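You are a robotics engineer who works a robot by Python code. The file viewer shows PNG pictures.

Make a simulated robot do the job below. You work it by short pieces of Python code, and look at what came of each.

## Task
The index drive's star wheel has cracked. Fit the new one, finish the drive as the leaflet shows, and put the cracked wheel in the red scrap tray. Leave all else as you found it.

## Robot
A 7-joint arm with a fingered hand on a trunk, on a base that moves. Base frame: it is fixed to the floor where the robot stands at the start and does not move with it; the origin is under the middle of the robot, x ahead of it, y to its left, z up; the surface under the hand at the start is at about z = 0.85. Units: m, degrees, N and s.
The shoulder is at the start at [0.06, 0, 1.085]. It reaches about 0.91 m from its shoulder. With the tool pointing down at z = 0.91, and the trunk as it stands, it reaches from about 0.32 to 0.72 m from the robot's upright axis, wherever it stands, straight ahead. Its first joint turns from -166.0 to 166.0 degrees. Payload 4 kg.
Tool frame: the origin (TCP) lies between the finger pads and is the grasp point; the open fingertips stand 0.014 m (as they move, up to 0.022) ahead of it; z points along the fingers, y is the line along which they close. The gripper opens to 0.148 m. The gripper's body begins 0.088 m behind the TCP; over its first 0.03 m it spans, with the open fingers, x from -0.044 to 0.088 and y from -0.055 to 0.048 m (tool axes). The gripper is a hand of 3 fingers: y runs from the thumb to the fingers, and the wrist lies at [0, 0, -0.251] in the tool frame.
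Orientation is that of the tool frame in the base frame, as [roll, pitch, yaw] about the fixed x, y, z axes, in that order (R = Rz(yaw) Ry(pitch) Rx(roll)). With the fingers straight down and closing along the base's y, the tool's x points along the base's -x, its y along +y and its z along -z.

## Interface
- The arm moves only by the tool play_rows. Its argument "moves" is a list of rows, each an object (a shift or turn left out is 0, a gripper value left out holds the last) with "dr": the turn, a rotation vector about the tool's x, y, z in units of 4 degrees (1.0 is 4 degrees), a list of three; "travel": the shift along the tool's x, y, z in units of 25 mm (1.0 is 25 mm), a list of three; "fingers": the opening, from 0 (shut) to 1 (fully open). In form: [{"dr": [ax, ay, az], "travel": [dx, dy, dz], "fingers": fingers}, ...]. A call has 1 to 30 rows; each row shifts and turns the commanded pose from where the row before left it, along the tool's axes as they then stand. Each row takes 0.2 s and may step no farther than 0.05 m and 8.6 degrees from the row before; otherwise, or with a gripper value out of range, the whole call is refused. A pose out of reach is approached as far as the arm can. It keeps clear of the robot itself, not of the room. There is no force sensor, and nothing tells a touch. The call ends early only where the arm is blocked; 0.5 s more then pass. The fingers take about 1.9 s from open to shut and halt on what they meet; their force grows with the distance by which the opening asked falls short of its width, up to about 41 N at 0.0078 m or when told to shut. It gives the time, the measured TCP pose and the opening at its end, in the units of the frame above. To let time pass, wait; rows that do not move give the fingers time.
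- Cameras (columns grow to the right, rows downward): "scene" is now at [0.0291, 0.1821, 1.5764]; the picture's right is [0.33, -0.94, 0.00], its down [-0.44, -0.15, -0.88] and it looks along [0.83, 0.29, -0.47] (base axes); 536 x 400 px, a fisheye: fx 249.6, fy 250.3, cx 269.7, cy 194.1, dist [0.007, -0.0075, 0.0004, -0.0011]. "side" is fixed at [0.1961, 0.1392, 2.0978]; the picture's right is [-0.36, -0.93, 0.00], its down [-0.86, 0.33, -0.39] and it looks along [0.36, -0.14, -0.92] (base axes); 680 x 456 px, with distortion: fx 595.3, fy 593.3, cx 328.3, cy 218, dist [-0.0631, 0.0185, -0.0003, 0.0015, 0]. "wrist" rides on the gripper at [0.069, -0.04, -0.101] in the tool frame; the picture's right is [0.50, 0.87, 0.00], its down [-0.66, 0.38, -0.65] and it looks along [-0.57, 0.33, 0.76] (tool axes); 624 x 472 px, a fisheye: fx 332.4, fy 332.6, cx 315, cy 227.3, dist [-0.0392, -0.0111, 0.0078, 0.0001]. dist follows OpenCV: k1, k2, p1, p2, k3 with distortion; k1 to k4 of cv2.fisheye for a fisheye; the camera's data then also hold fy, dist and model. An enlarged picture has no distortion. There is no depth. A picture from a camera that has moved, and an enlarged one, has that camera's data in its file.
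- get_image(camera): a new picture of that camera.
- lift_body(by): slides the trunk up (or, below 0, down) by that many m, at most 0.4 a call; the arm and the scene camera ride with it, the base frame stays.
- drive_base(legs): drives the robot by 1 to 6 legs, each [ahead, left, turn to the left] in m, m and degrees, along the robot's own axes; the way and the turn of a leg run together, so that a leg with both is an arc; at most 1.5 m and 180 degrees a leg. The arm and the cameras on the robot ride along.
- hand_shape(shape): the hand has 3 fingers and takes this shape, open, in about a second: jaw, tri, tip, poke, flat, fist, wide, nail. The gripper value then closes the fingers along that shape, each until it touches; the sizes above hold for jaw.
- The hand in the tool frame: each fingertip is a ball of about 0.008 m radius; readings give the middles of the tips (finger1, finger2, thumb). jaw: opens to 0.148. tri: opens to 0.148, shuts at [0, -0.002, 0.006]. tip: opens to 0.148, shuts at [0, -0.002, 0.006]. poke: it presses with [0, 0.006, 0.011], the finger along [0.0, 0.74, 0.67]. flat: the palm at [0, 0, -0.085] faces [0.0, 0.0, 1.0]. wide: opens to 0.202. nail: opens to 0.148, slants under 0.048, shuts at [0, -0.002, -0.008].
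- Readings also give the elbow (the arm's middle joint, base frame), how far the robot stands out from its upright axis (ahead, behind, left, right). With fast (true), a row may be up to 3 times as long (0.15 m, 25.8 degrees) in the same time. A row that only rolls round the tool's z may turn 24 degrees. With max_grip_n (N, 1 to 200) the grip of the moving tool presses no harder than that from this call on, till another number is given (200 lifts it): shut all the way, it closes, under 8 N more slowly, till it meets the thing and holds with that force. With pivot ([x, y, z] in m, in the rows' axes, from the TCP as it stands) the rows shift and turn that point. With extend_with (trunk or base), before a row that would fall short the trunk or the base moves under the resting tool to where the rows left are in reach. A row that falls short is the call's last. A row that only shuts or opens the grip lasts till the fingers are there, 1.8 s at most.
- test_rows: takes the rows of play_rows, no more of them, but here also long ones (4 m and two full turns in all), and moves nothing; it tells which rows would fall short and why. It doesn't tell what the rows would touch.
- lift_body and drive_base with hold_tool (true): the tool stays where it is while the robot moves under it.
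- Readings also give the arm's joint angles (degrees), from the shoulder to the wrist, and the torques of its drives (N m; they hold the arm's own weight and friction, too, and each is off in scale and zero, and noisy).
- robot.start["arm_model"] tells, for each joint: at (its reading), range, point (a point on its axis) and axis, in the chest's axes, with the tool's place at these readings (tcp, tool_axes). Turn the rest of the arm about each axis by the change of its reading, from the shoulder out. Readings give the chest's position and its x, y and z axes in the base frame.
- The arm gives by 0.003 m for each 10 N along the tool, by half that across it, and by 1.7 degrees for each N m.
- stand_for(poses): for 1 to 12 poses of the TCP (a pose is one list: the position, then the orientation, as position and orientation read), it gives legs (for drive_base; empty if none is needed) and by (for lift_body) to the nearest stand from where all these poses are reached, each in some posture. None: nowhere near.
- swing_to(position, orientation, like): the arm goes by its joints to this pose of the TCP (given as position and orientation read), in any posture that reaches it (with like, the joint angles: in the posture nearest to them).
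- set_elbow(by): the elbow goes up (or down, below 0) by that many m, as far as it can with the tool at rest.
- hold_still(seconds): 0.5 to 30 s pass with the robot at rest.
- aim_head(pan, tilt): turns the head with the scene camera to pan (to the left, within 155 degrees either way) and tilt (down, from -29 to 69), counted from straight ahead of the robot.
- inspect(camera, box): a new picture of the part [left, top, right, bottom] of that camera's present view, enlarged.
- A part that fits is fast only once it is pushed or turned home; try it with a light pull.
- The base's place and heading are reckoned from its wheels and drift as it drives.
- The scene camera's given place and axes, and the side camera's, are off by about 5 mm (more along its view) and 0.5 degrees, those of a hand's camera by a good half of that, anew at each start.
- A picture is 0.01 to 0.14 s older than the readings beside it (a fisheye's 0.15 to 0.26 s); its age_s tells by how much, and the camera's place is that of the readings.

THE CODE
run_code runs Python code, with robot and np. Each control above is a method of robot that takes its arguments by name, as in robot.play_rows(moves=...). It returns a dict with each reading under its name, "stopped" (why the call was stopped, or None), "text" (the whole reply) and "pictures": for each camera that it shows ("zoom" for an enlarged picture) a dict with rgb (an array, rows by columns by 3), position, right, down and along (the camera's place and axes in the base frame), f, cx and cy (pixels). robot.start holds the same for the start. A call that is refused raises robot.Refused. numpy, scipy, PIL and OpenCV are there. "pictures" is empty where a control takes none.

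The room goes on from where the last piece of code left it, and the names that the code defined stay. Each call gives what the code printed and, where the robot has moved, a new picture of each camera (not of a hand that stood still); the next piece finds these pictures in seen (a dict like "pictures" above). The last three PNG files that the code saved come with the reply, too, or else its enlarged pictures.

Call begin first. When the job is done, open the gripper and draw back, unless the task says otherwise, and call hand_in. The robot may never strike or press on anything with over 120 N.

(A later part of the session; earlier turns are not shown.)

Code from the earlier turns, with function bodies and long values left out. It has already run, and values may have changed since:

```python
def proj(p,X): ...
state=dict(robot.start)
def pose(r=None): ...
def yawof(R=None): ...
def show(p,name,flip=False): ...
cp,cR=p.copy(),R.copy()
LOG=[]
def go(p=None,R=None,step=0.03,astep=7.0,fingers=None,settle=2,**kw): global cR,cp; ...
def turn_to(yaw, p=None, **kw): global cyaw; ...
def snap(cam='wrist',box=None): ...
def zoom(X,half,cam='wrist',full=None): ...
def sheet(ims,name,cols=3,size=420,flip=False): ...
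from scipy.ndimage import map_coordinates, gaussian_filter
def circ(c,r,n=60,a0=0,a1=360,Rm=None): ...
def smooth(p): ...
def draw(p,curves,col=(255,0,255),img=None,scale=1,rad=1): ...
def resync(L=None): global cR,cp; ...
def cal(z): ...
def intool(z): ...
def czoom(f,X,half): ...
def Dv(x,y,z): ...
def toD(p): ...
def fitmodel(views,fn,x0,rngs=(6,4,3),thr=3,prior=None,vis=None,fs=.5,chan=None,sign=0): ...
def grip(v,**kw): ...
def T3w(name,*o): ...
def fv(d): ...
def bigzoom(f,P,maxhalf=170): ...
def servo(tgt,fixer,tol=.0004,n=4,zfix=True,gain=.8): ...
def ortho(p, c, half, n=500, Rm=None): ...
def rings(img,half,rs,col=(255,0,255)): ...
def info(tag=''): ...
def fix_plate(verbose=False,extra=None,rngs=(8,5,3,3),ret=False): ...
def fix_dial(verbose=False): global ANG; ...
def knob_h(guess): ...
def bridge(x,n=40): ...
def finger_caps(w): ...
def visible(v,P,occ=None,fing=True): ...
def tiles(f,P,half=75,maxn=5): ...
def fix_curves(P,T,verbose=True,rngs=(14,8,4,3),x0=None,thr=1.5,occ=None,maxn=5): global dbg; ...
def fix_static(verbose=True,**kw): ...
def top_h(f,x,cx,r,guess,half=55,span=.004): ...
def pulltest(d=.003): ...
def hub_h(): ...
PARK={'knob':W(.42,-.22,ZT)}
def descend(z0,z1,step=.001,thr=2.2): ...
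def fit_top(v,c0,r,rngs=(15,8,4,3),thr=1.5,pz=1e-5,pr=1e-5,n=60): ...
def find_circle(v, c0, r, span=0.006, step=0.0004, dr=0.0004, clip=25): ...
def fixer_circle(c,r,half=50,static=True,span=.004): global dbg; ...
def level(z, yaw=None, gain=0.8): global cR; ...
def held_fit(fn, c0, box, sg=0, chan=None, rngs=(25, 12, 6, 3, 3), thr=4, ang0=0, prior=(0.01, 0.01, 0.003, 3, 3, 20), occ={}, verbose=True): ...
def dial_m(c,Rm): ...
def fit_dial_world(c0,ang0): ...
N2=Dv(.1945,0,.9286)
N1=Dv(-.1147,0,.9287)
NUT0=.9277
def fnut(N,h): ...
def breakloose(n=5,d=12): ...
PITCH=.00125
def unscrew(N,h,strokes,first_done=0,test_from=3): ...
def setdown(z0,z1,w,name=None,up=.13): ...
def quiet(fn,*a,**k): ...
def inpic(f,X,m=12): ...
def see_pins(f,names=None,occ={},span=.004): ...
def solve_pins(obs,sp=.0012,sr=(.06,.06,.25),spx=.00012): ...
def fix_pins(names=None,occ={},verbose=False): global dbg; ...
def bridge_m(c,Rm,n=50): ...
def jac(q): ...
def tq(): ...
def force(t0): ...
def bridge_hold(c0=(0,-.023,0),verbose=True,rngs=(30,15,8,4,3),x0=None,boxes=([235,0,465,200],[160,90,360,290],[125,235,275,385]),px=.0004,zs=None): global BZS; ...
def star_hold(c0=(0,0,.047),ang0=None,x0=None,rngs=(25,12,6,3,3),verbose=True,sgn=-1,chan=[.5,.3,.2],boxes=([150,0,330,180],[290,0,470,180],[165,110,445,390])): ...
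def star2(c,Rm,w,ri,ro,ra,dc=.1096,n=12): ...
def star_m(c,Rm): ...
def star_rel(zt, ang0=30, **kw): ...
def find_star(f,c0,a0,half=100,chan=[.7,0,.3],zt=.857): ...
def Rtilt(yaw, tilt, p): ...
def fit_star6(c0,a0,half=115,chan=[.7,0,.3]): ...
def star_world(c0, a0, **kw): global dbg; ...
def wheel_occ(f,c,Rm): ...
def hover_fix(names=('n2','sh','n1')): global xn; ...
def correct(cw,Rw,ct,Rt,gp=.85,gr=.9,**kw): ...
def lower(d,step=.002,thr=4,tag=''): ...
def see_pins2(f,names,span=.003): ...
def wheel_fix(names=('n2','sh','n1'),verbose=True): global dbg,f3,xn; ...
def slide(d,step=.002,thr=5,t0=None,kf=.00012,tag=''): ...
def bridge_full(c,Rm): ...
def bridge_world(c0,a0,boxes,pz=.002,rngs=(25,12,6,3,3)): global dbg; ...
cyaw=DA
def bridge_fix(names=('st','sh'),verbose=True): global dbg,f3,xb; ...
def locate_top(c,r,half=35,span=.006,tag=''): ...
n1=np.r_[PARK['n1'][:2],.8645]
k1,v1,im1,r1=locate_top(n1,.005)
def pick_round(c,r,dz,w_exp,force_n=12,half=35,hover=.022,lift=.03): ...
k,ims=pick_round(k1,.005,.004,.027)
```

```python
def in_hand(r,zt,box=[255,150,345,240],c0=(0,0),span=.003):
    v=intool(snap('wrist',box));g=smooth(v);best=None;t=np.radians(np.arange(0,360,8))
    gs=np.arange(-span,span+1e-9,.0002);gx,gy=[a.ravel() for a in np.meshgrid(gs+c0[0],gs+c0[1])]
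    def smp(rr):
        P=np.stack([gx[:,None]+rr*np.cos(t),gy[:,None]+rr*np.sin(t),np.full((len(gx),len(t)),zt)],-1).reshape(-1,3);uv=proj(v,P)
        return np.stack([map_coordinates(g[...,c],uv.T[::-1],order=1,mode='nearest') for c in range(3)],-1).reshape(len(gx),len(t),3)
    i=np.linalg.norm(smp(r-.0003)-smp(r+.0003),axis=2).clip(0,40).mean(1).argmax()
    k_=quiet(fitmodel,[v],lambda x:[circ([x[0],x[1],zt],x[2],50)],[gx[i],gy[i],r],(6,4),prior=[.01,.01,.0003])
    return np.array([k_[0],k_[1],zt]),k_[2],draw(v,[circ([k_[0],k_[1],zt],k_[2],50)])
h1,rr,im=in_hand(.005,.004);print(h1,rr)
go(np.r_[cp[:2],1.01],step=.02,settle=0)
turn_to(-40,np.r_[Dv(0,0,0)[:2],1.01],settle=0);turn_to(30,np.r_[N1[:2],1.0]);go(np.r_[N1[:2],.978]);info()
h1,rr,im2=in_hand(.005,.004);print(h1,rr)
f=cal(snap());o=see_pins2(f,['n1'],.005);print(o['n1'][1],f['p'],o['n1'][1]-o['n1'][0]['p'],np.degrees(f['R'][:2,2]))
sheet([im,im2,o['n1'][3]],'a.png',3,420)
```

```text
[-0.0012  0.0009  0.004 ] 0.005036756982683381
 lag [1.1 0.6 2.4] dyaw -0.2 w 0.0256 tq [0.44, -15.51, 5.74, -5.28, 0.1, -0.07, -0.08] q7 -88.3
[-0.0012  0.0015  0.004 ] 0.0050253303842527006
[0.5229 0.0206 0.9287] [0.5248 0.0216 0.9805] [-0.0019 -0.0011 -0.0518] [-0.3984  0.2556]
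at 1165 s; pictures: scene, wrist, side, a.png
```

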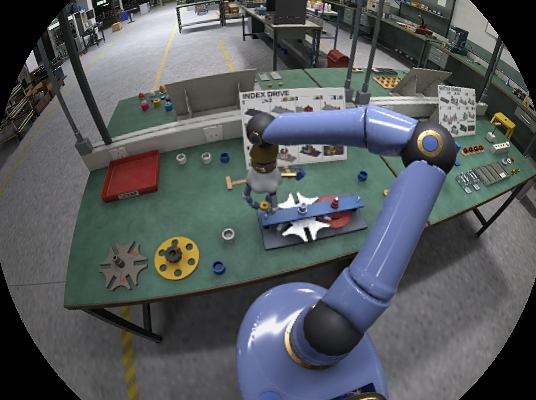

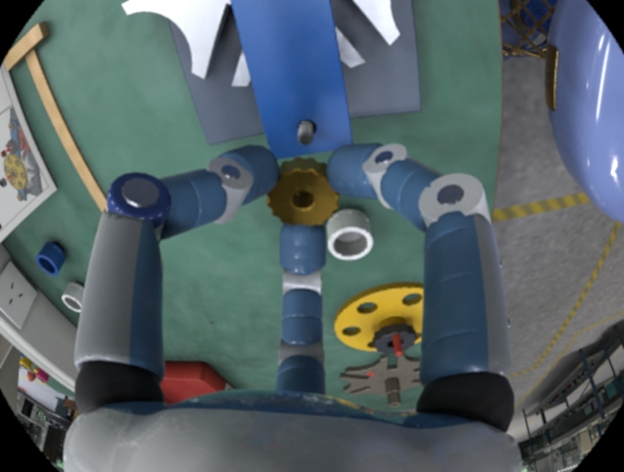

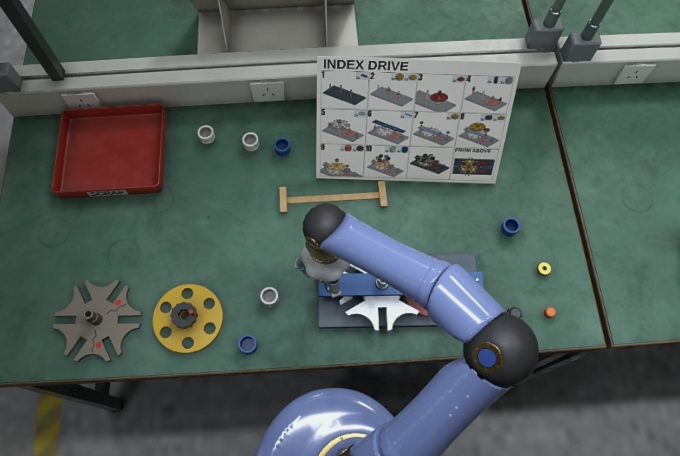

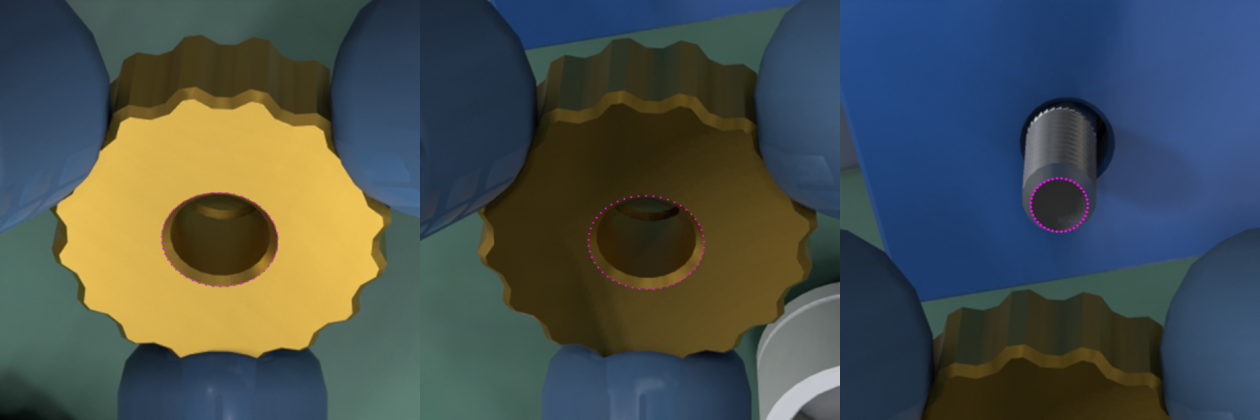

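```python
def align_pin(name,h,above,tol=.0004,n=4):
    for i in range(n+1):
        f=cal(snap());o=see_pins2(f,[name],.004);v,X=o[name][:2]
        e=X+[0,0,above]-(v['p']+np.r_[(v['R']@h)[:2],0]);print(' e',(e*1000).round(2),'tilt',np.degrees(v['R'][:2,2]).round(2))
        if (np.linalg.norm(e[:2])<tol and abs(e[2])<.002) or i==n: break
        go(cp+e*.85,settle=3)
    return v,o[name][3],e
hb=h1+[0,0,.015]
v,im,e=align_pin('n1',hb,.04);level(v);v,im,e=align_pin('n1',hb,.04)
ztrue=.9287+.04-e[2];dzc=cp[2]-ztrue;print('dzc',dzc)
tN=tq()
go(cp-[0,0,.016],step=.006)
ok=slide(.019,step=.0015,thr=3,t0=tN)
print('true TCP z',cp[2]-dzc)
a=snap('wrist',[255,150,345,240]);sheet([im,a,zoom(N1,14,'scene')],'a.png',3,420)
```

```text
e [ -2.06  -3.03 -11.83] tilt [-0.4   0.26]
 e [ 0.75 -2.75 -0.58] tilt [-0.38  0.25]
 e [-1.15 -1.13 -1.16] tilt [-0.36  0.23]
 e [-1.31 -1.71  0.01] tilt [-0.37  0.21]
 e [ 4.15  0.75 -0.  ] tilt [-0.38  0.23]
 e [4.26 0.5  0.19] tilt [ 0.09 -0.15]
 e [-3.6   8.62  0.55] tilt [ 0.07 -0.08]
 e [ 1.25 -2.15 -0.58] tilt [ 0.13 -0.12]
 e [-0.   -2.89 -0.61] tilt [ 0.06 -0.1 ]
 e [-1.09 -2.26  0.14] tilt [ 0.03 -0.04]
dzc -0.0024689575178462597
 z 0.9486 read 0.9506 [-0.17  0.17 -0.2  -0.  ]
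 z 0.9471 read 0.9485 [-0.1   0.13 -0.17 -0.  ]
 z 0.9456 read 0.9477 [-0.02  0.15 -0.09 -0.  ]
 z 0.9441 read 0.9455 [-0.17  0.09  0.02 -0.  ]
 z 0.9426 read 0.9442 [-0.66 -0.14  0.1  -0.01]
 z 0.9411 read 0.9435 [-2.21 -0.66  0.69 -0.01]
 z 0.9396 read 0.9430 [-3.1  -0.57  0.72  0.01]
 z 0.9381 read 0.9403 [-1.34 -0.17  0.85  0.01]
 z 0.9366 read 0.9403 [-1.29  0.16  0.08 -0.  ]
 z 0.9351 read 0.9375 [-1.54 -0.16 -2.27 -0.  ]
 z 0.9336 read 0.9373 [-0.43 -2.39  0.07  0.01]
 z 0.9321 read 0.9353 [-1.9  -0.53  4.27 -0.  ]
contact
true TCP z 0.934561296496229
at 1184 s; pictures: scene, wrist, side, a.png
```

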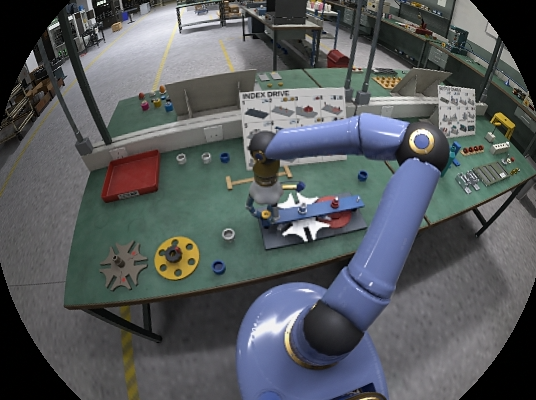

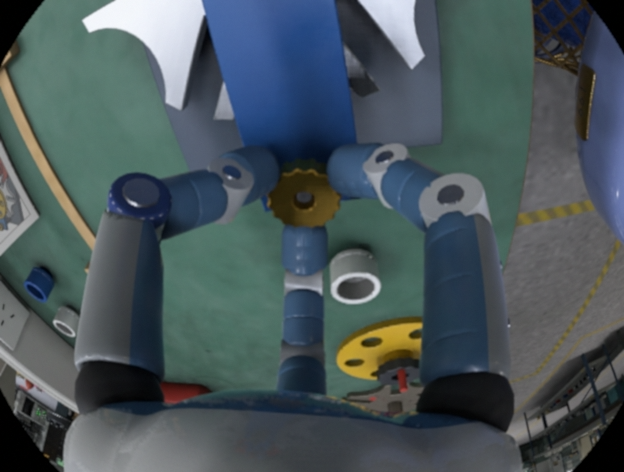

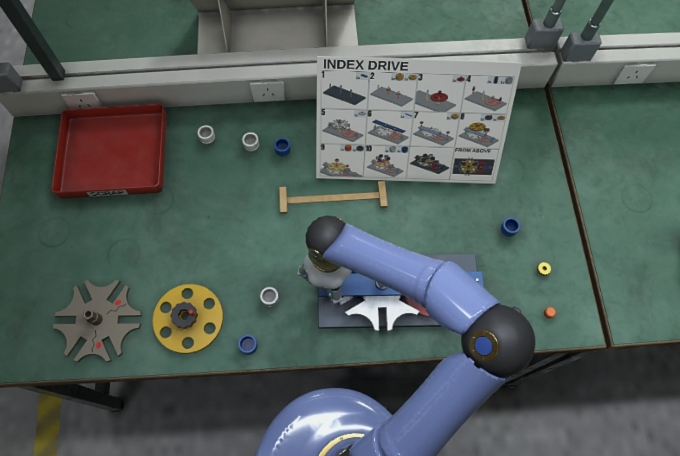

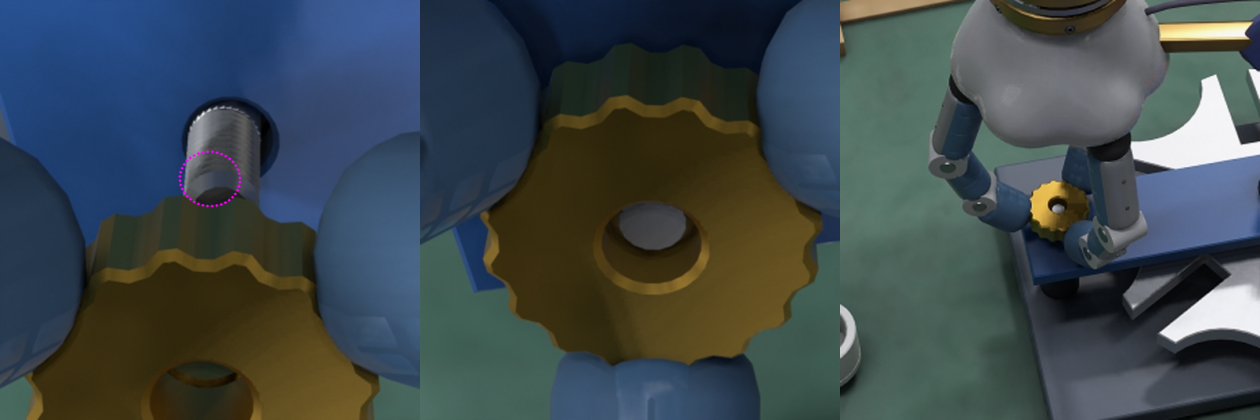

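```python
def stud_depth(N,h):
    # nut's top centre (assumed height h) and the stud tip seen in its bore -> height of the tip over the nut's top
    k,v,im,rr=locate_top(np.r_[N[:2],h],.005,30,.003)
    g=smooth(v);best=None
    for d in np.arange(-.005,.003,.0001):
        s=lambda r:np.stack([map_coordinates(g[...,c],proj(v,circ(k+[0,0,d],r,60)[0]).T[::-1],order=1,mode='nearest') for c in range(3)],1)
        q=np.linalg.norm(s(.0028)-s(.0032),axis=1).clip(0,25).mean()
        if best is None or q>best[0]:best=(q,d)
    return k,v,best[1],draw(v,[circ(k,rr),circ(k+[0,0,best[1]],.003,24)])
def centre_on(N,h,dz=.004,tol=.0005,n=3):
    for i in range(n+1):
        k,v,d,im=stud_depth(N,h);e=k+[0,0,dz]-v['p'];print('  e',(e*1000).round(1),'stud over top %.1f'%(d*1000))
        assert np.linalg.norm(e[:2])<.004
        if (np.linalg.norm(e[:2])<tol and abs(e[2])<.001) or i==n: break
        go(cp+.8*e,settle=3)
    return im,d
go(cp+[0,0,.0015],settle=1);grip(fv(.044))
h=.9325
im,d=centre_on(N1,h);ims=[im]
grip(0,max_grip_n=10);info('gripped');t0=tq()
go(cp-[0,0,.0008],settle=2);print(force(t0))
for y_ in (-20,-80,-160,-250):
    turn_to(y_,cp-[0,0,PITCH*(cyaw-y_)/360],astep=8);info(str(y_));print(force(t0))
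h-=.001
k,v,d,im=stud_depth(N1,h);print(d);ims.append(im);sheet(ims,'a.png',2,500)
```

```text
e [-0.1  2.2  1.1] stud over top -3.6
  e [ 0.4  1.1 -0.2] stud over top -3.8
  e [ 0.6 -0.2 -0. ] stud over top -3.8
  e [-0.5 -0.1 -0.2] stud over top -3.6
gripped lag [ 0.8 -0.3  1.6] dyaw -0.2 w 0.0251 tq [0.26, -15.29, 5.53, -5.03, 0.08, -0.05, -0.07] q7 -85.5
[0.74 0.18 2.79 0.02]
-20 lag [0.7 0.1 2.6] dyaw 0.0 w 0.0259 tq [-0.39, -13.97, 5.13, -5.81, 0.17, -0.87, -0.05] q7 -42.8
[ 2.41 -2.14  4.33  0.03]
-80 lag [ 0.4 -0.3  2.7] dyaw 0.1 w 0.0262 tq [0.48, -14.51, 3.04, -7.5, -0.18, -0.69, -0.05] q7 5.7
[-0.42 -3.48  3.77  0.05]
-160 lag [0.8 0.4 3.2] dyaw 0.3 w 0.0254 tq [0.66, -15.87, 2.23, -8.32, 0.0, -0.75, -0.08] q7 74.4
[-0.76 -3.42 -0.64  0.05]
-250 lag [1.1 0.5 2.9] dyaw 0.4 w 0.0254 tq [0.52, -16.46, 1.05, -6.93, 0.03, -0.53, -0.07] q7 155.3
[-1.6  -2.41 -0.72  0.06]
-0.0027999999999999943
at 1201 s; pictures: scene, wrist, side, a.png
```

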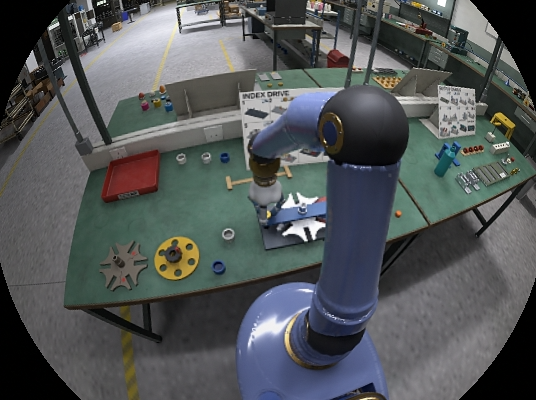

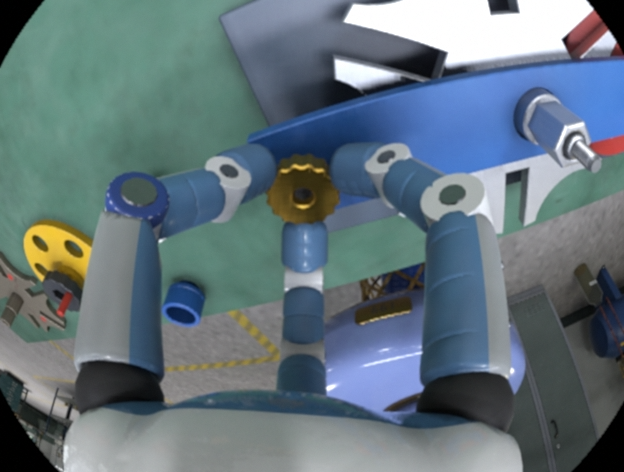

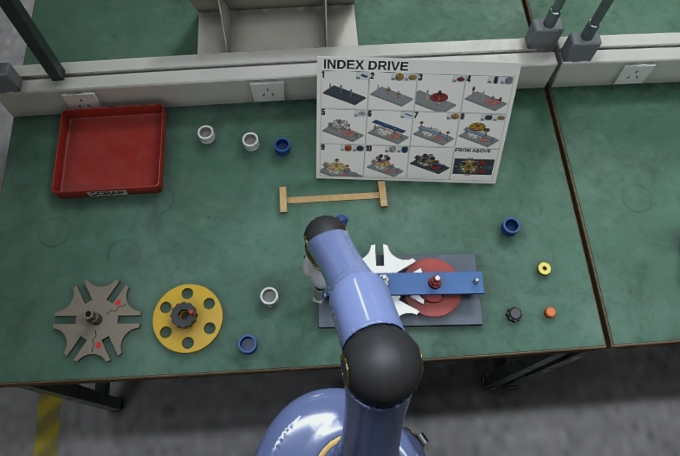

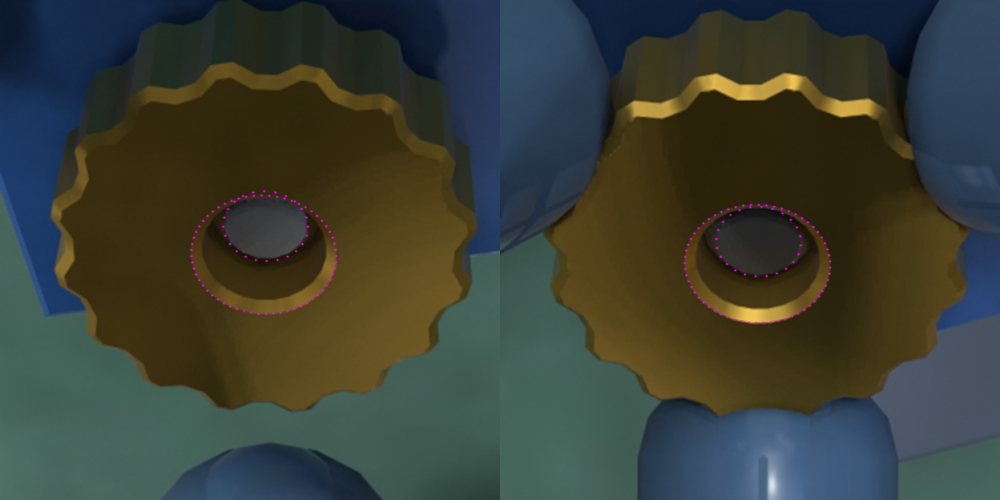

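```python
def stroke(N,h,fN=10,steps=(-40,-110,-180,-250),tmax=.12,centre=None,w=.044):
    grip(fv(w));turn_to(30,astep=8.5)
    im,d=(centre or centre_on)(N,h,tol=.0008,n=2)
    grip(0,max_grip_n=fN);t0=tq();print('  w',state['grip_width'],'t7',t0[6])
    out=[]
    for y_ in steps:
        dz=PITCH*(cyaw-y_)/360;turn_to(y_,cp-[0,0,dz],astep=8);h-=dz;dt=tq()[6]-t0[6];out.append(round(dt,2))
        if abs(dt)>tmax: print('  torque',out,'at',y_);return h,im,True
    print('  torque',out,force(t0));return h,im,False
ims=[]
for i in range(3):
    h,im,tight=stroke(N1,h);ims.append(im)
    if tight: break
k,v,d,im=stud_depth(N1,h);print(h,d);ims.append(im);sheet(ims,'a.png',2,500)
```

```text
e [-0.7  0.8 -1.5] stud over top -2.9
  e [-0.5  0.   0.1] stud over top -2.9
  w 0.0255 t7 -0.09
  torque [np.float64(0.02), np.float64(0.02), np.float64(0.02), np.float64(0.01)] [-0.44 -0.68 -1.96  0.09]
  e [ 0.2  0.  -1.3] stud over top -2.1
  e [-0.2 -0.6 -0.7] stud over top -1.9
  w 0.027 t7 -0.07
  torque [np.float64(0.01), np.float64(-0.01), np.float64(0.04), np.float64(0.07)] [-0.71 -5.23 -1.66  0.13]
  e [-0.9 -0.7 -1.1] stud over top -1.0
  e [-0.5  0.7  0.4] stud over top -1.2
  e [ 0.  -0.2 -0.1] stud over top -0.9
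  w 0.0268 t7 -0.07
  torque [np.float64(-0.01), np.float64(0.04), np.float64(-0.01), np.float64(0.03)] [-4.16  0.3  -5.31  0.08]
0.9285833333333329 -0.0002999999999999878
at 1265 s; pictures: scene, wrist, side, a.png
```

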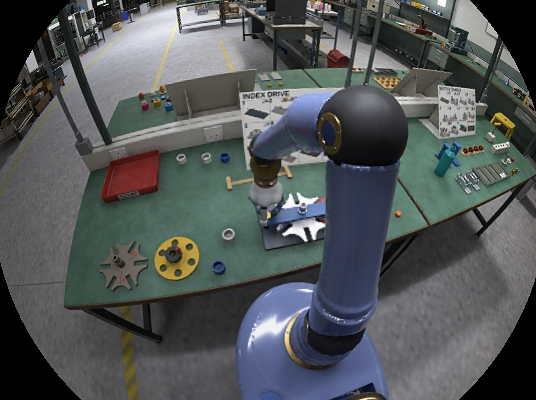

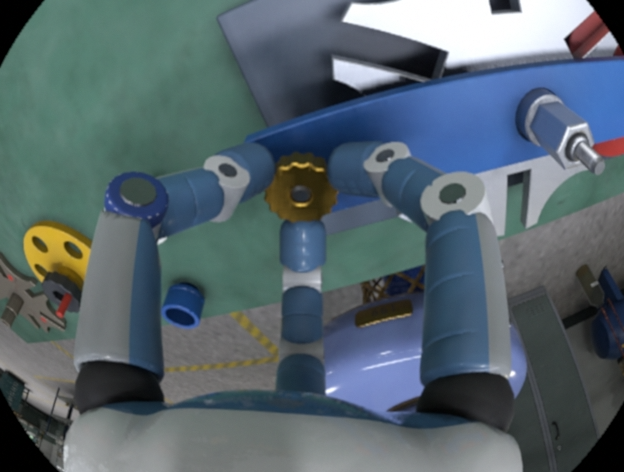

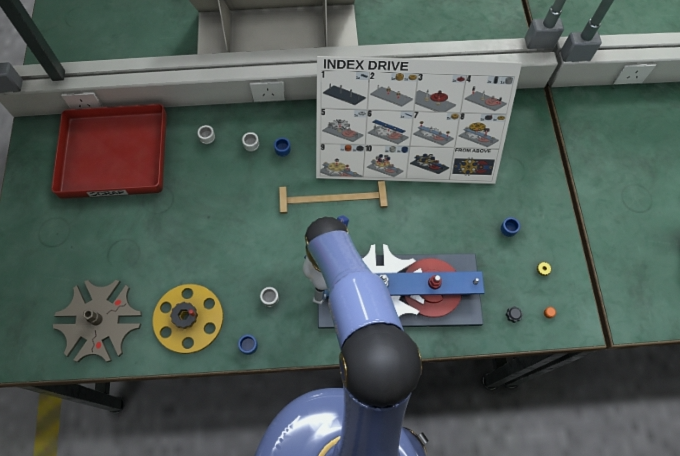

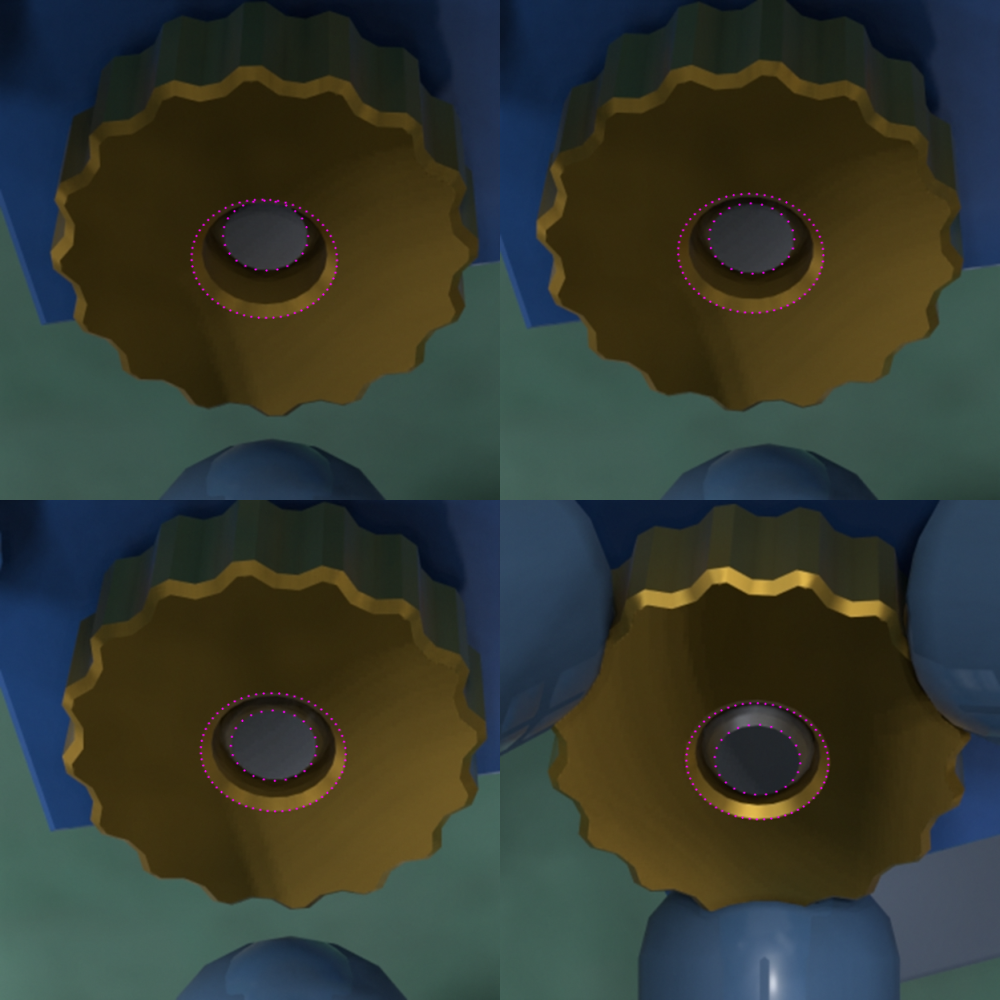

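```python
h,im,tight=stroke(N1,h,steps=list(range(10,-251,-20)),tmax=.12);ims=[im]
k,v,d,im=stud_depth(N1,h);print(h,d,tight);ims.append(im)
if not tight:
    h,im,tight=stroke(N1,h,steps=list(range(15,-251,-15)),tmax=.12);ims.append(im)
    k,v,d,im=stud_depth(N1,h);print(h,d,tight);ims.append(im)
info()
sheet(ims,'a.png',2,500)
```

```text
e [ 1.8  0.8 -1.4] stud over top -0.1
  e [ 0.5 -0.9 -0.5] stud over top -0.1
  e [-0.8  0.9  1. ] stud over top -0.1
  w 0.0253 t7 -0.07
  torque [np.float64(0.0), np.float64(0.01), np.float64(-0.01), np.float64(0.01), np.float64(0.02), np.float64(0.0), np.float64(0.02), np.float64(0.05), np.float64(0.0), np.float64(-0.01), np.float64(0.02), np.float64(0.0), np.float64(-0.01), np.float64(0.0)] [-1.53 -1.84 -2.38  0.05]
0.9276111111111105 0.0010000000000000156 False
  e [-1.   1.1  0.1] stud over top 1.0
  e [-0.6  0.1  0.8] stud over top 0.8
  w 0.0281 t7 -0.07
  torque [np.float64(-0.01), np.float64(0.0), np.float64(0.01), np.float64(0.02), np.float64(0.06), np.float64(0.06), np.float64(0.1), np.float64(0.1), np.float64(0.16)] at -105
0.9271423611111109 0.0009000000000000154 True
 lag [ 2.1 -0.4  7.1] dyaw 0.7 w 0.0276 tq [0.02, -15.34, 3.4, -5.19, 0.55, 0.42, 0.09] q7 26.8
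at 1314 s; pictures: scene, wrist, side, a.png
```

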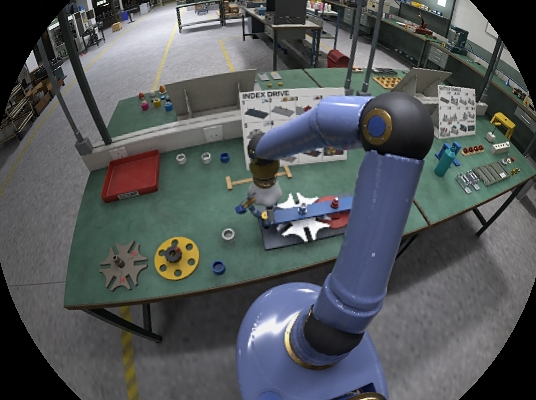

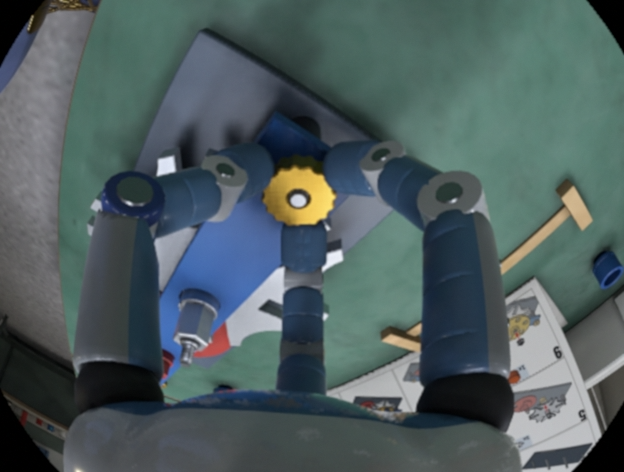

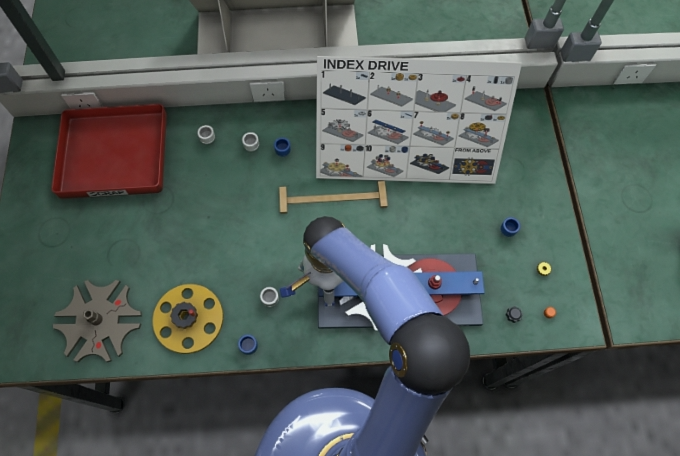

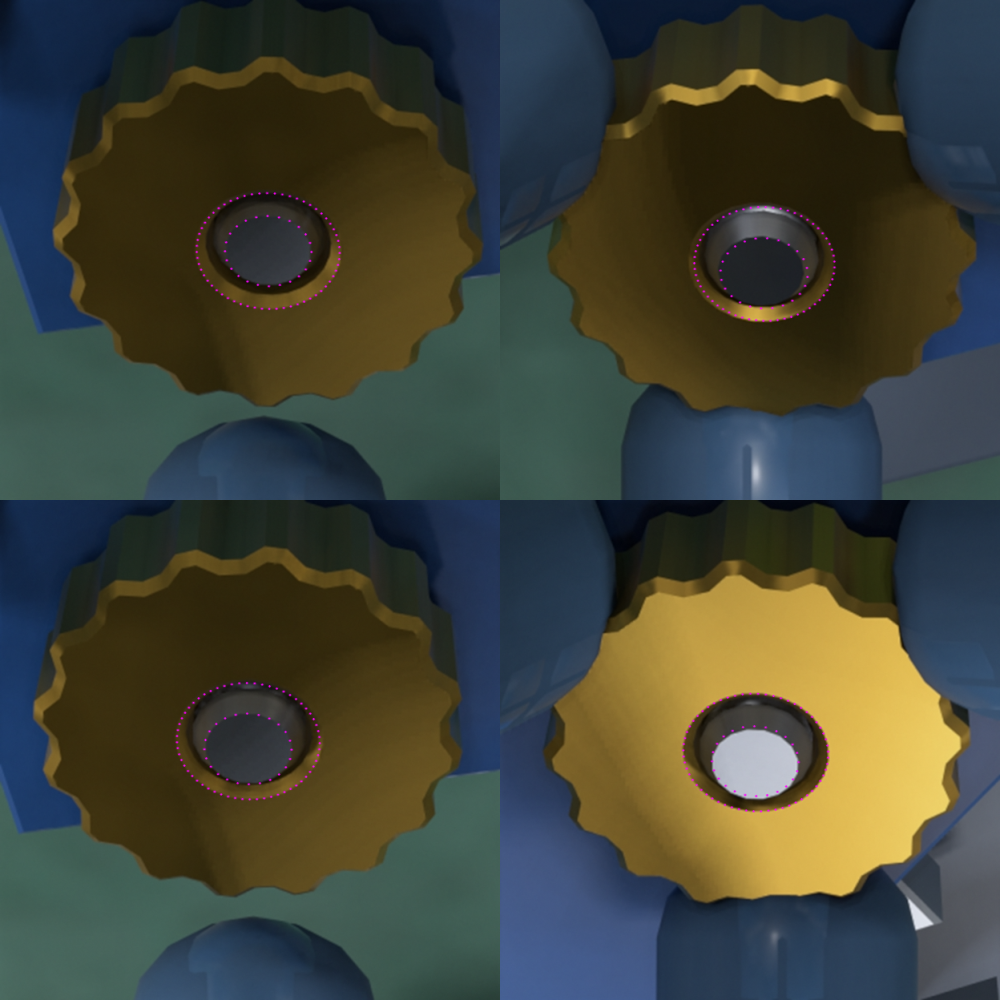

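```python
def lobe_phase(k,v,n=16,r0=.0125,r1=.0150,chan=(.6,.4,-.8)):
    g=smooth(v);t=np.radians(np.arange(0,360,1.5));acc=0
    camdir=np.arctan2(*(v['position']-k)[[1,0]])
    wgt=np.clip(-np.cos(t-camdir)+.3,0,1)  # far side: outline against the background
    for r in np.linspace(r0,r1,8):
        P=k+np.stack([r*np.cos(t),r*np.sin(t),0*t],1);uv=proj(v,P)
        s=np.stack([map_coordinates(g[...,c],uv.T[::-1],order=1,mode='nearest') for c in range(3)],1)@np.array(chan)
        s=s-gaussian_filter(s,360/n/1.5/2,mode='wrap');acc=acc+(s*wgt*np.exp(1j*n*t)).sum()
    return np.degrees(np.angle(acc))/n
def snug(N,h,t7,tmax=.3,step=5,nmax=12,r=.005,**kw):
    ims=[];last=None
    for i in range(nmax+1):
        k,v,im,rr=locate_top(np.r_[N[:2],h],r,42,.003);ph=lobe_phase(k,v,**kw);ims.append(im);dt=tq()[6]-t7
        print('  yaw',cyaw,'read %.1f'%yawof(pose()[1]),'phase %.1f'%ph,'T %.2f'%dt,'w',state['grip_width'])
        if dt>tmax or i==nmax or cyaw-step<-252: break
        turn_to(cyaw-step)
    return ims
ims=snug(N1,.9277,-.07,nmax=8);sheet(ims,'a.png',3,400)
```

```text
yaw -105 read -104.3 phase -2.9 T 0.16 w 0.0276
  yaw -110 read -109.2 phase -6.1 T 0.14 w 0.0258
  yaw -115 read -114.2 phase -7.6 T 0.15 w 0.0259
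  yaw -120 read -119.1 phase -8.1 T 0.16 w 0.0263
  yaw -125 read -124.0 phase 10.5 T 0.20 w 0.0267
  yaw -130 read -129.2 phase 10.4 T 0.11 w 0.0279
  yaw -135 read -134.1 phase 10.5 T 0.15 w 0.028
  yaw -140 read -139.2 phase 10.7 T 0.13 w 0.028
  yaw -145 read -144.3 phase 10.2 T 0.18 w 0.027
at 1320 s; pictures: scene, wrist, side, a.png
```

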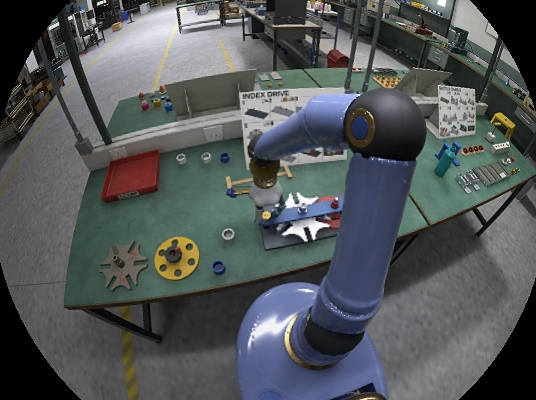

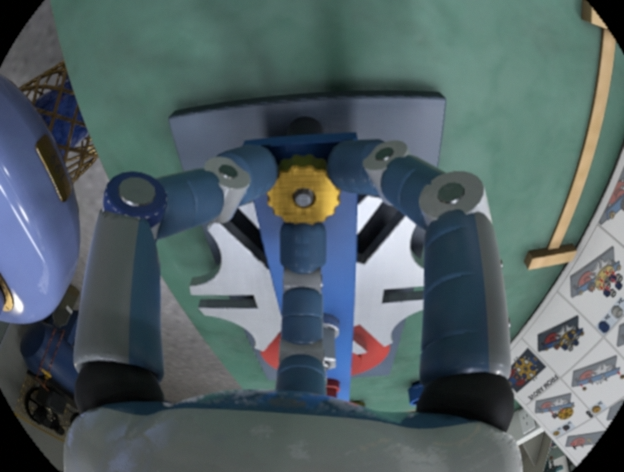

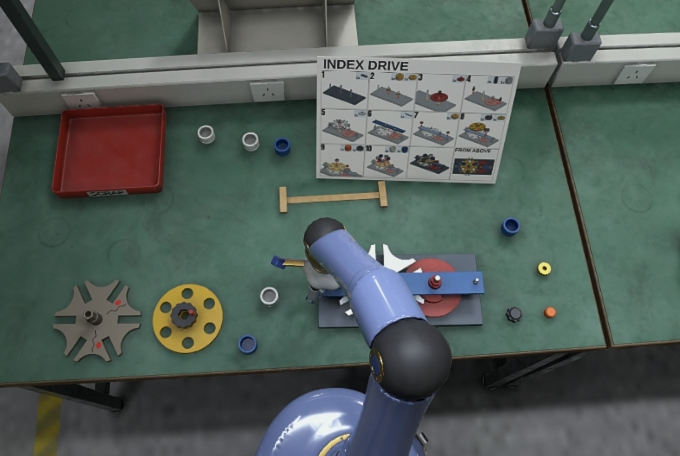

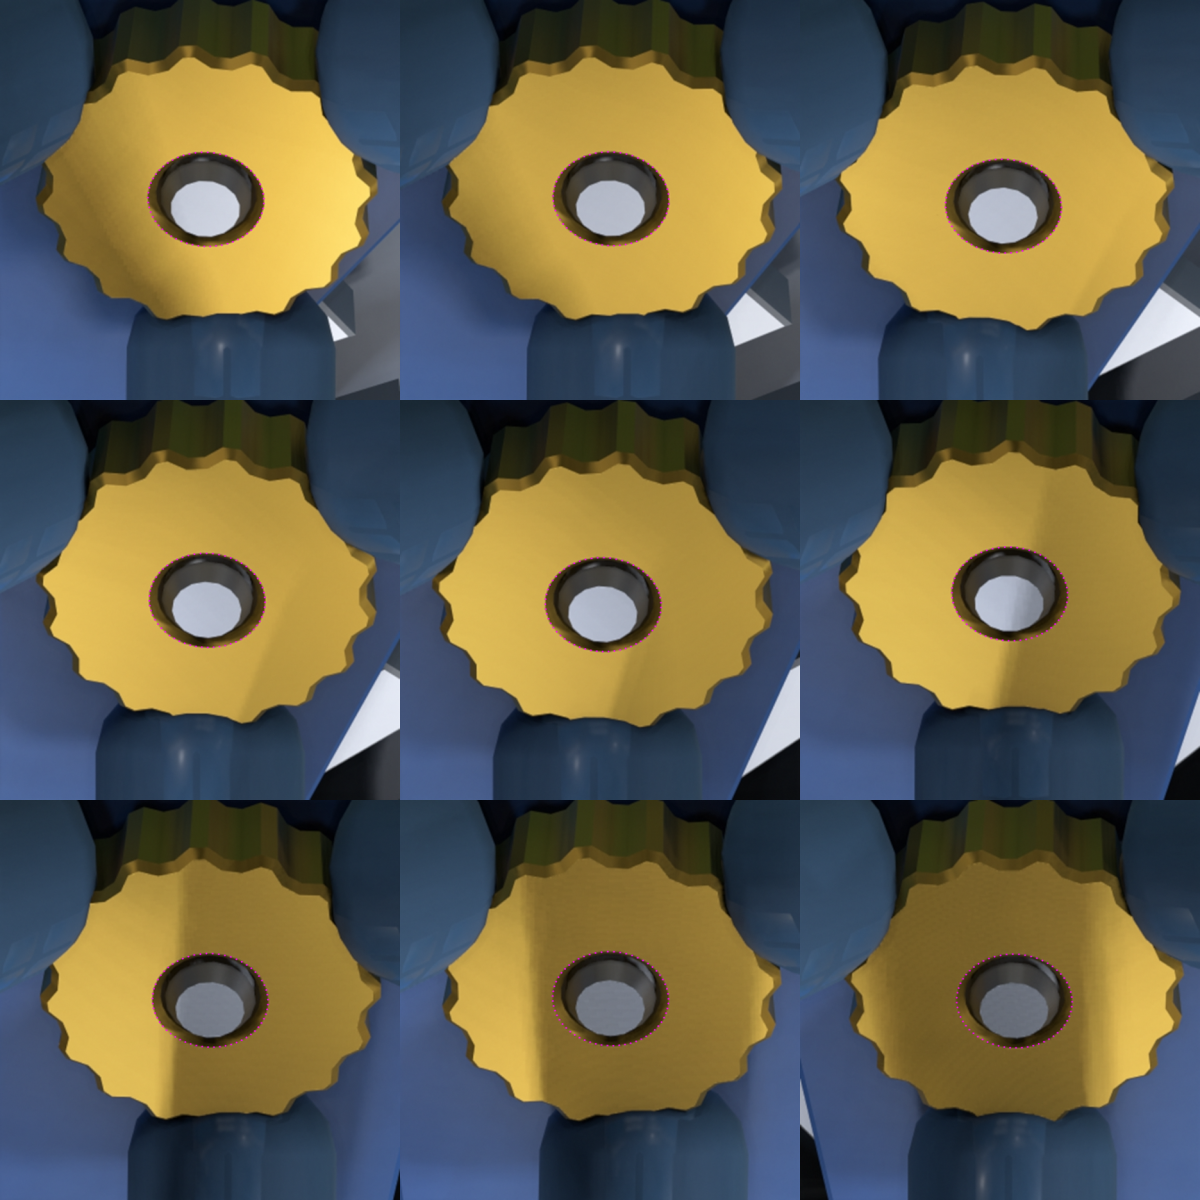

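```python
grip(fv(.044));LOG.clear();turn_to(-100);turn_to(-60);turn_to(-50);resync()
im,d=centre_on(N1,.9277,tol=.0006)
grip(0,max_grip_n=22);t7=tq()[6];print(t7)
ims=snug(N1,.9277,-.07,tmax=.33,nmax=8);sheet(ims,'a.png',3,400)
```

```text
resync 3 [1.2413 0.1632 9.5487] [-0.0687 -0.2968  0.5999]
  e [-0.5 -1.3 -1.3] stud over top 0.9
  e [-0.4 -0.4  0.6] stud over top 0.9
-0.03
  yaw -50 read -49.6 phase 10.6 T 0.04 w 0.0255
  yaw -55 read -54.9 phase 10.5 T 0.04 w 0.0256
  yaw -60 read -59.9 phase 9.1 T 0.11 w 0.0251
  yaw -65 read -64.8 phase 9.5 T 0.13 w 0.025
  yaw -70 read -69.6 phase 8.2 T 0.20 w 0.0249
  yaw -75 read -74.5 phase 3.5 T 0.21 w 0.0252
  yaw -80 read -79.4 phase -2.9 T 0.26 w 0.0256
  yaw -85 read -84.3 phase -8.7 T 0.28 w 0.0254
  yaw -90 read -89.5 phase 9.2 T 0.29 w 0.0254
at 1335 s; pictures: scene, wrist, side, a.png
```

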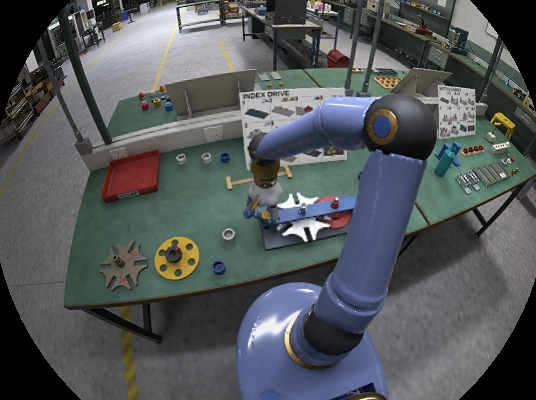

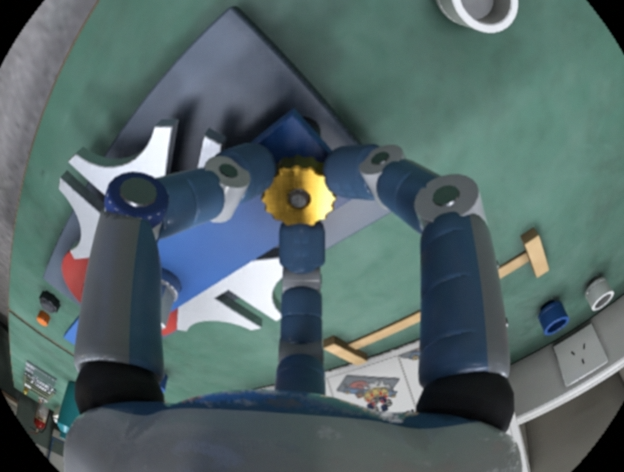

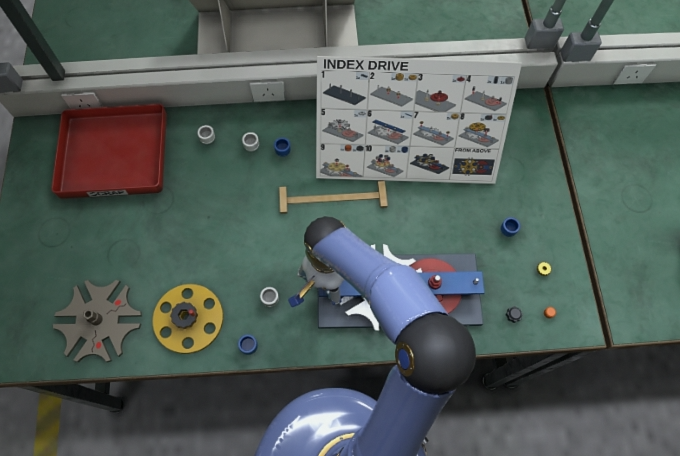

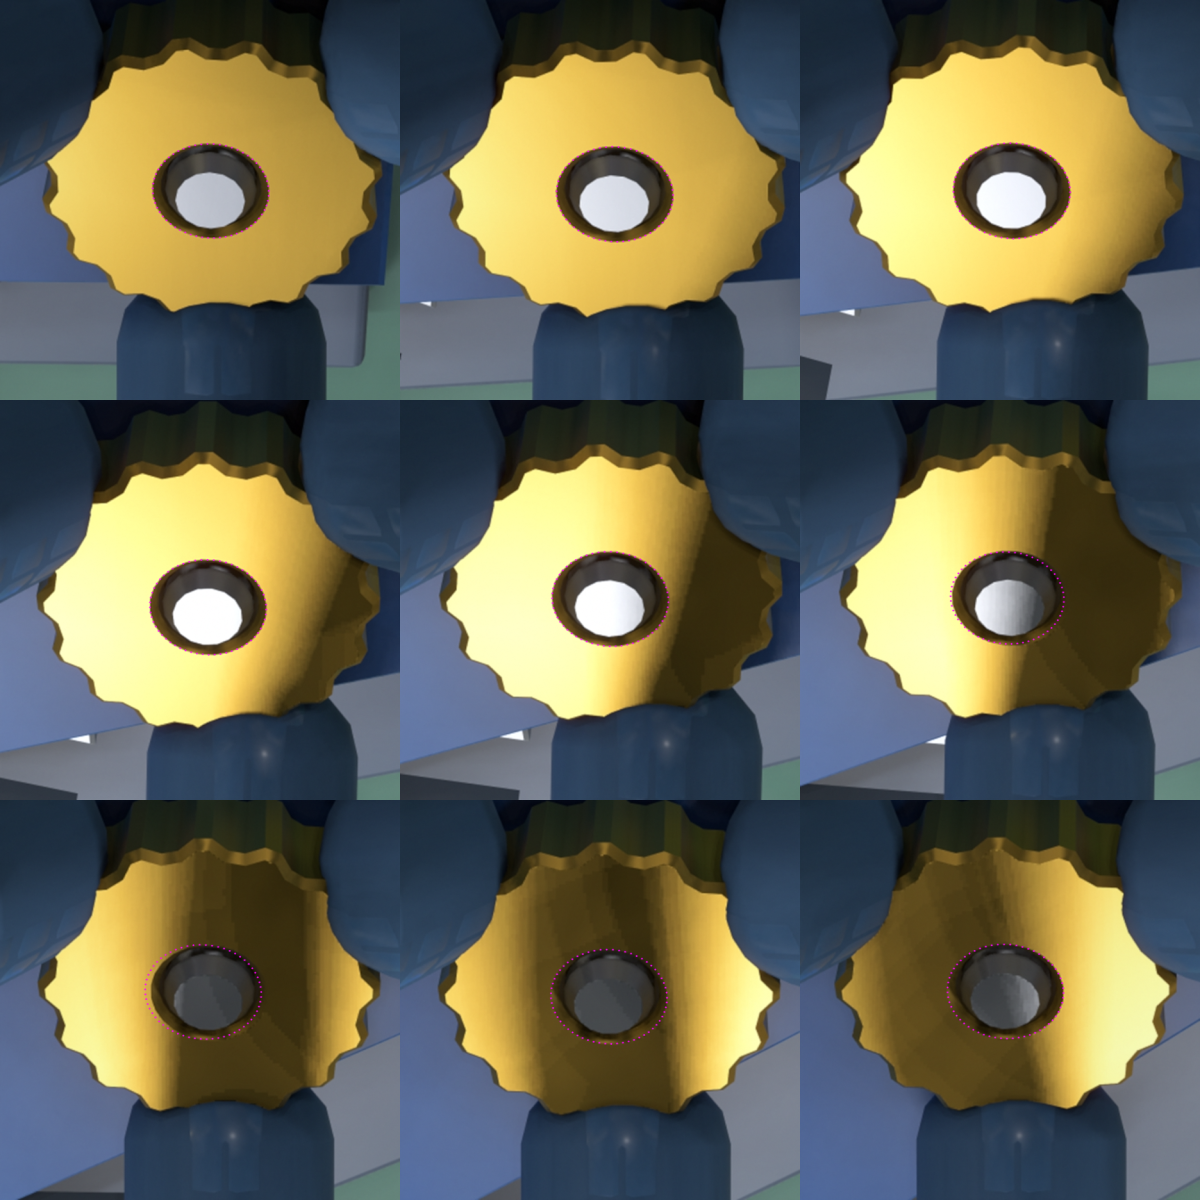

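```python
turn_to(cyaw+8);grip(fv(.046));go(cp+[0,0,.03],step=.008);LOG.clear()
go(cp+[0,0,.045]);go(cp+[0,0,.005]);go(cp+[0,0,.005]);resync()
n2=np.r_[PARK['n2'][:2],.8645]
turn_to(-110,np.r_[n2[:2],1.015],settle=0);go(np.r_[n2[:2],.94]);info()
k,ims=pick_round(n2,.005,.004,.027)
h1,rr,im=in_hand(.005,.004);print(h1,rr)
sheet(ims+[im],'a.png',3,420)
```

```text
resync 3 [ 1.6905 -0.8653 -1.411 ] [-0.2256  0.1706 -0.2003]
 lag [-1.2  2.5 -3.3] dyaw 0.3 w 0.0458 tq [0.63, -28.81, 3.82, -6.32, 0.11, -0.07, -0.08] q7 -28.7
 e [ 0.  -0.  -1.3] r 0.0050 k [ 0.402  -0.4441  0.8645] tilt [0.24 0.31]
 at grip e [1.1 1.7 1.4] free True
 width 0.0255 [[0.0166, 0.0095, 0.0058], [-0.0189, 0.0108, 0.0057], [0.0004, -0.0196, 0.0062]]
 lifted 0.0258
[-0.001   0.0009  0.004 ] 0.005035753998264701
at 1354 s; pictures: scene, wrist, side, a.png
```

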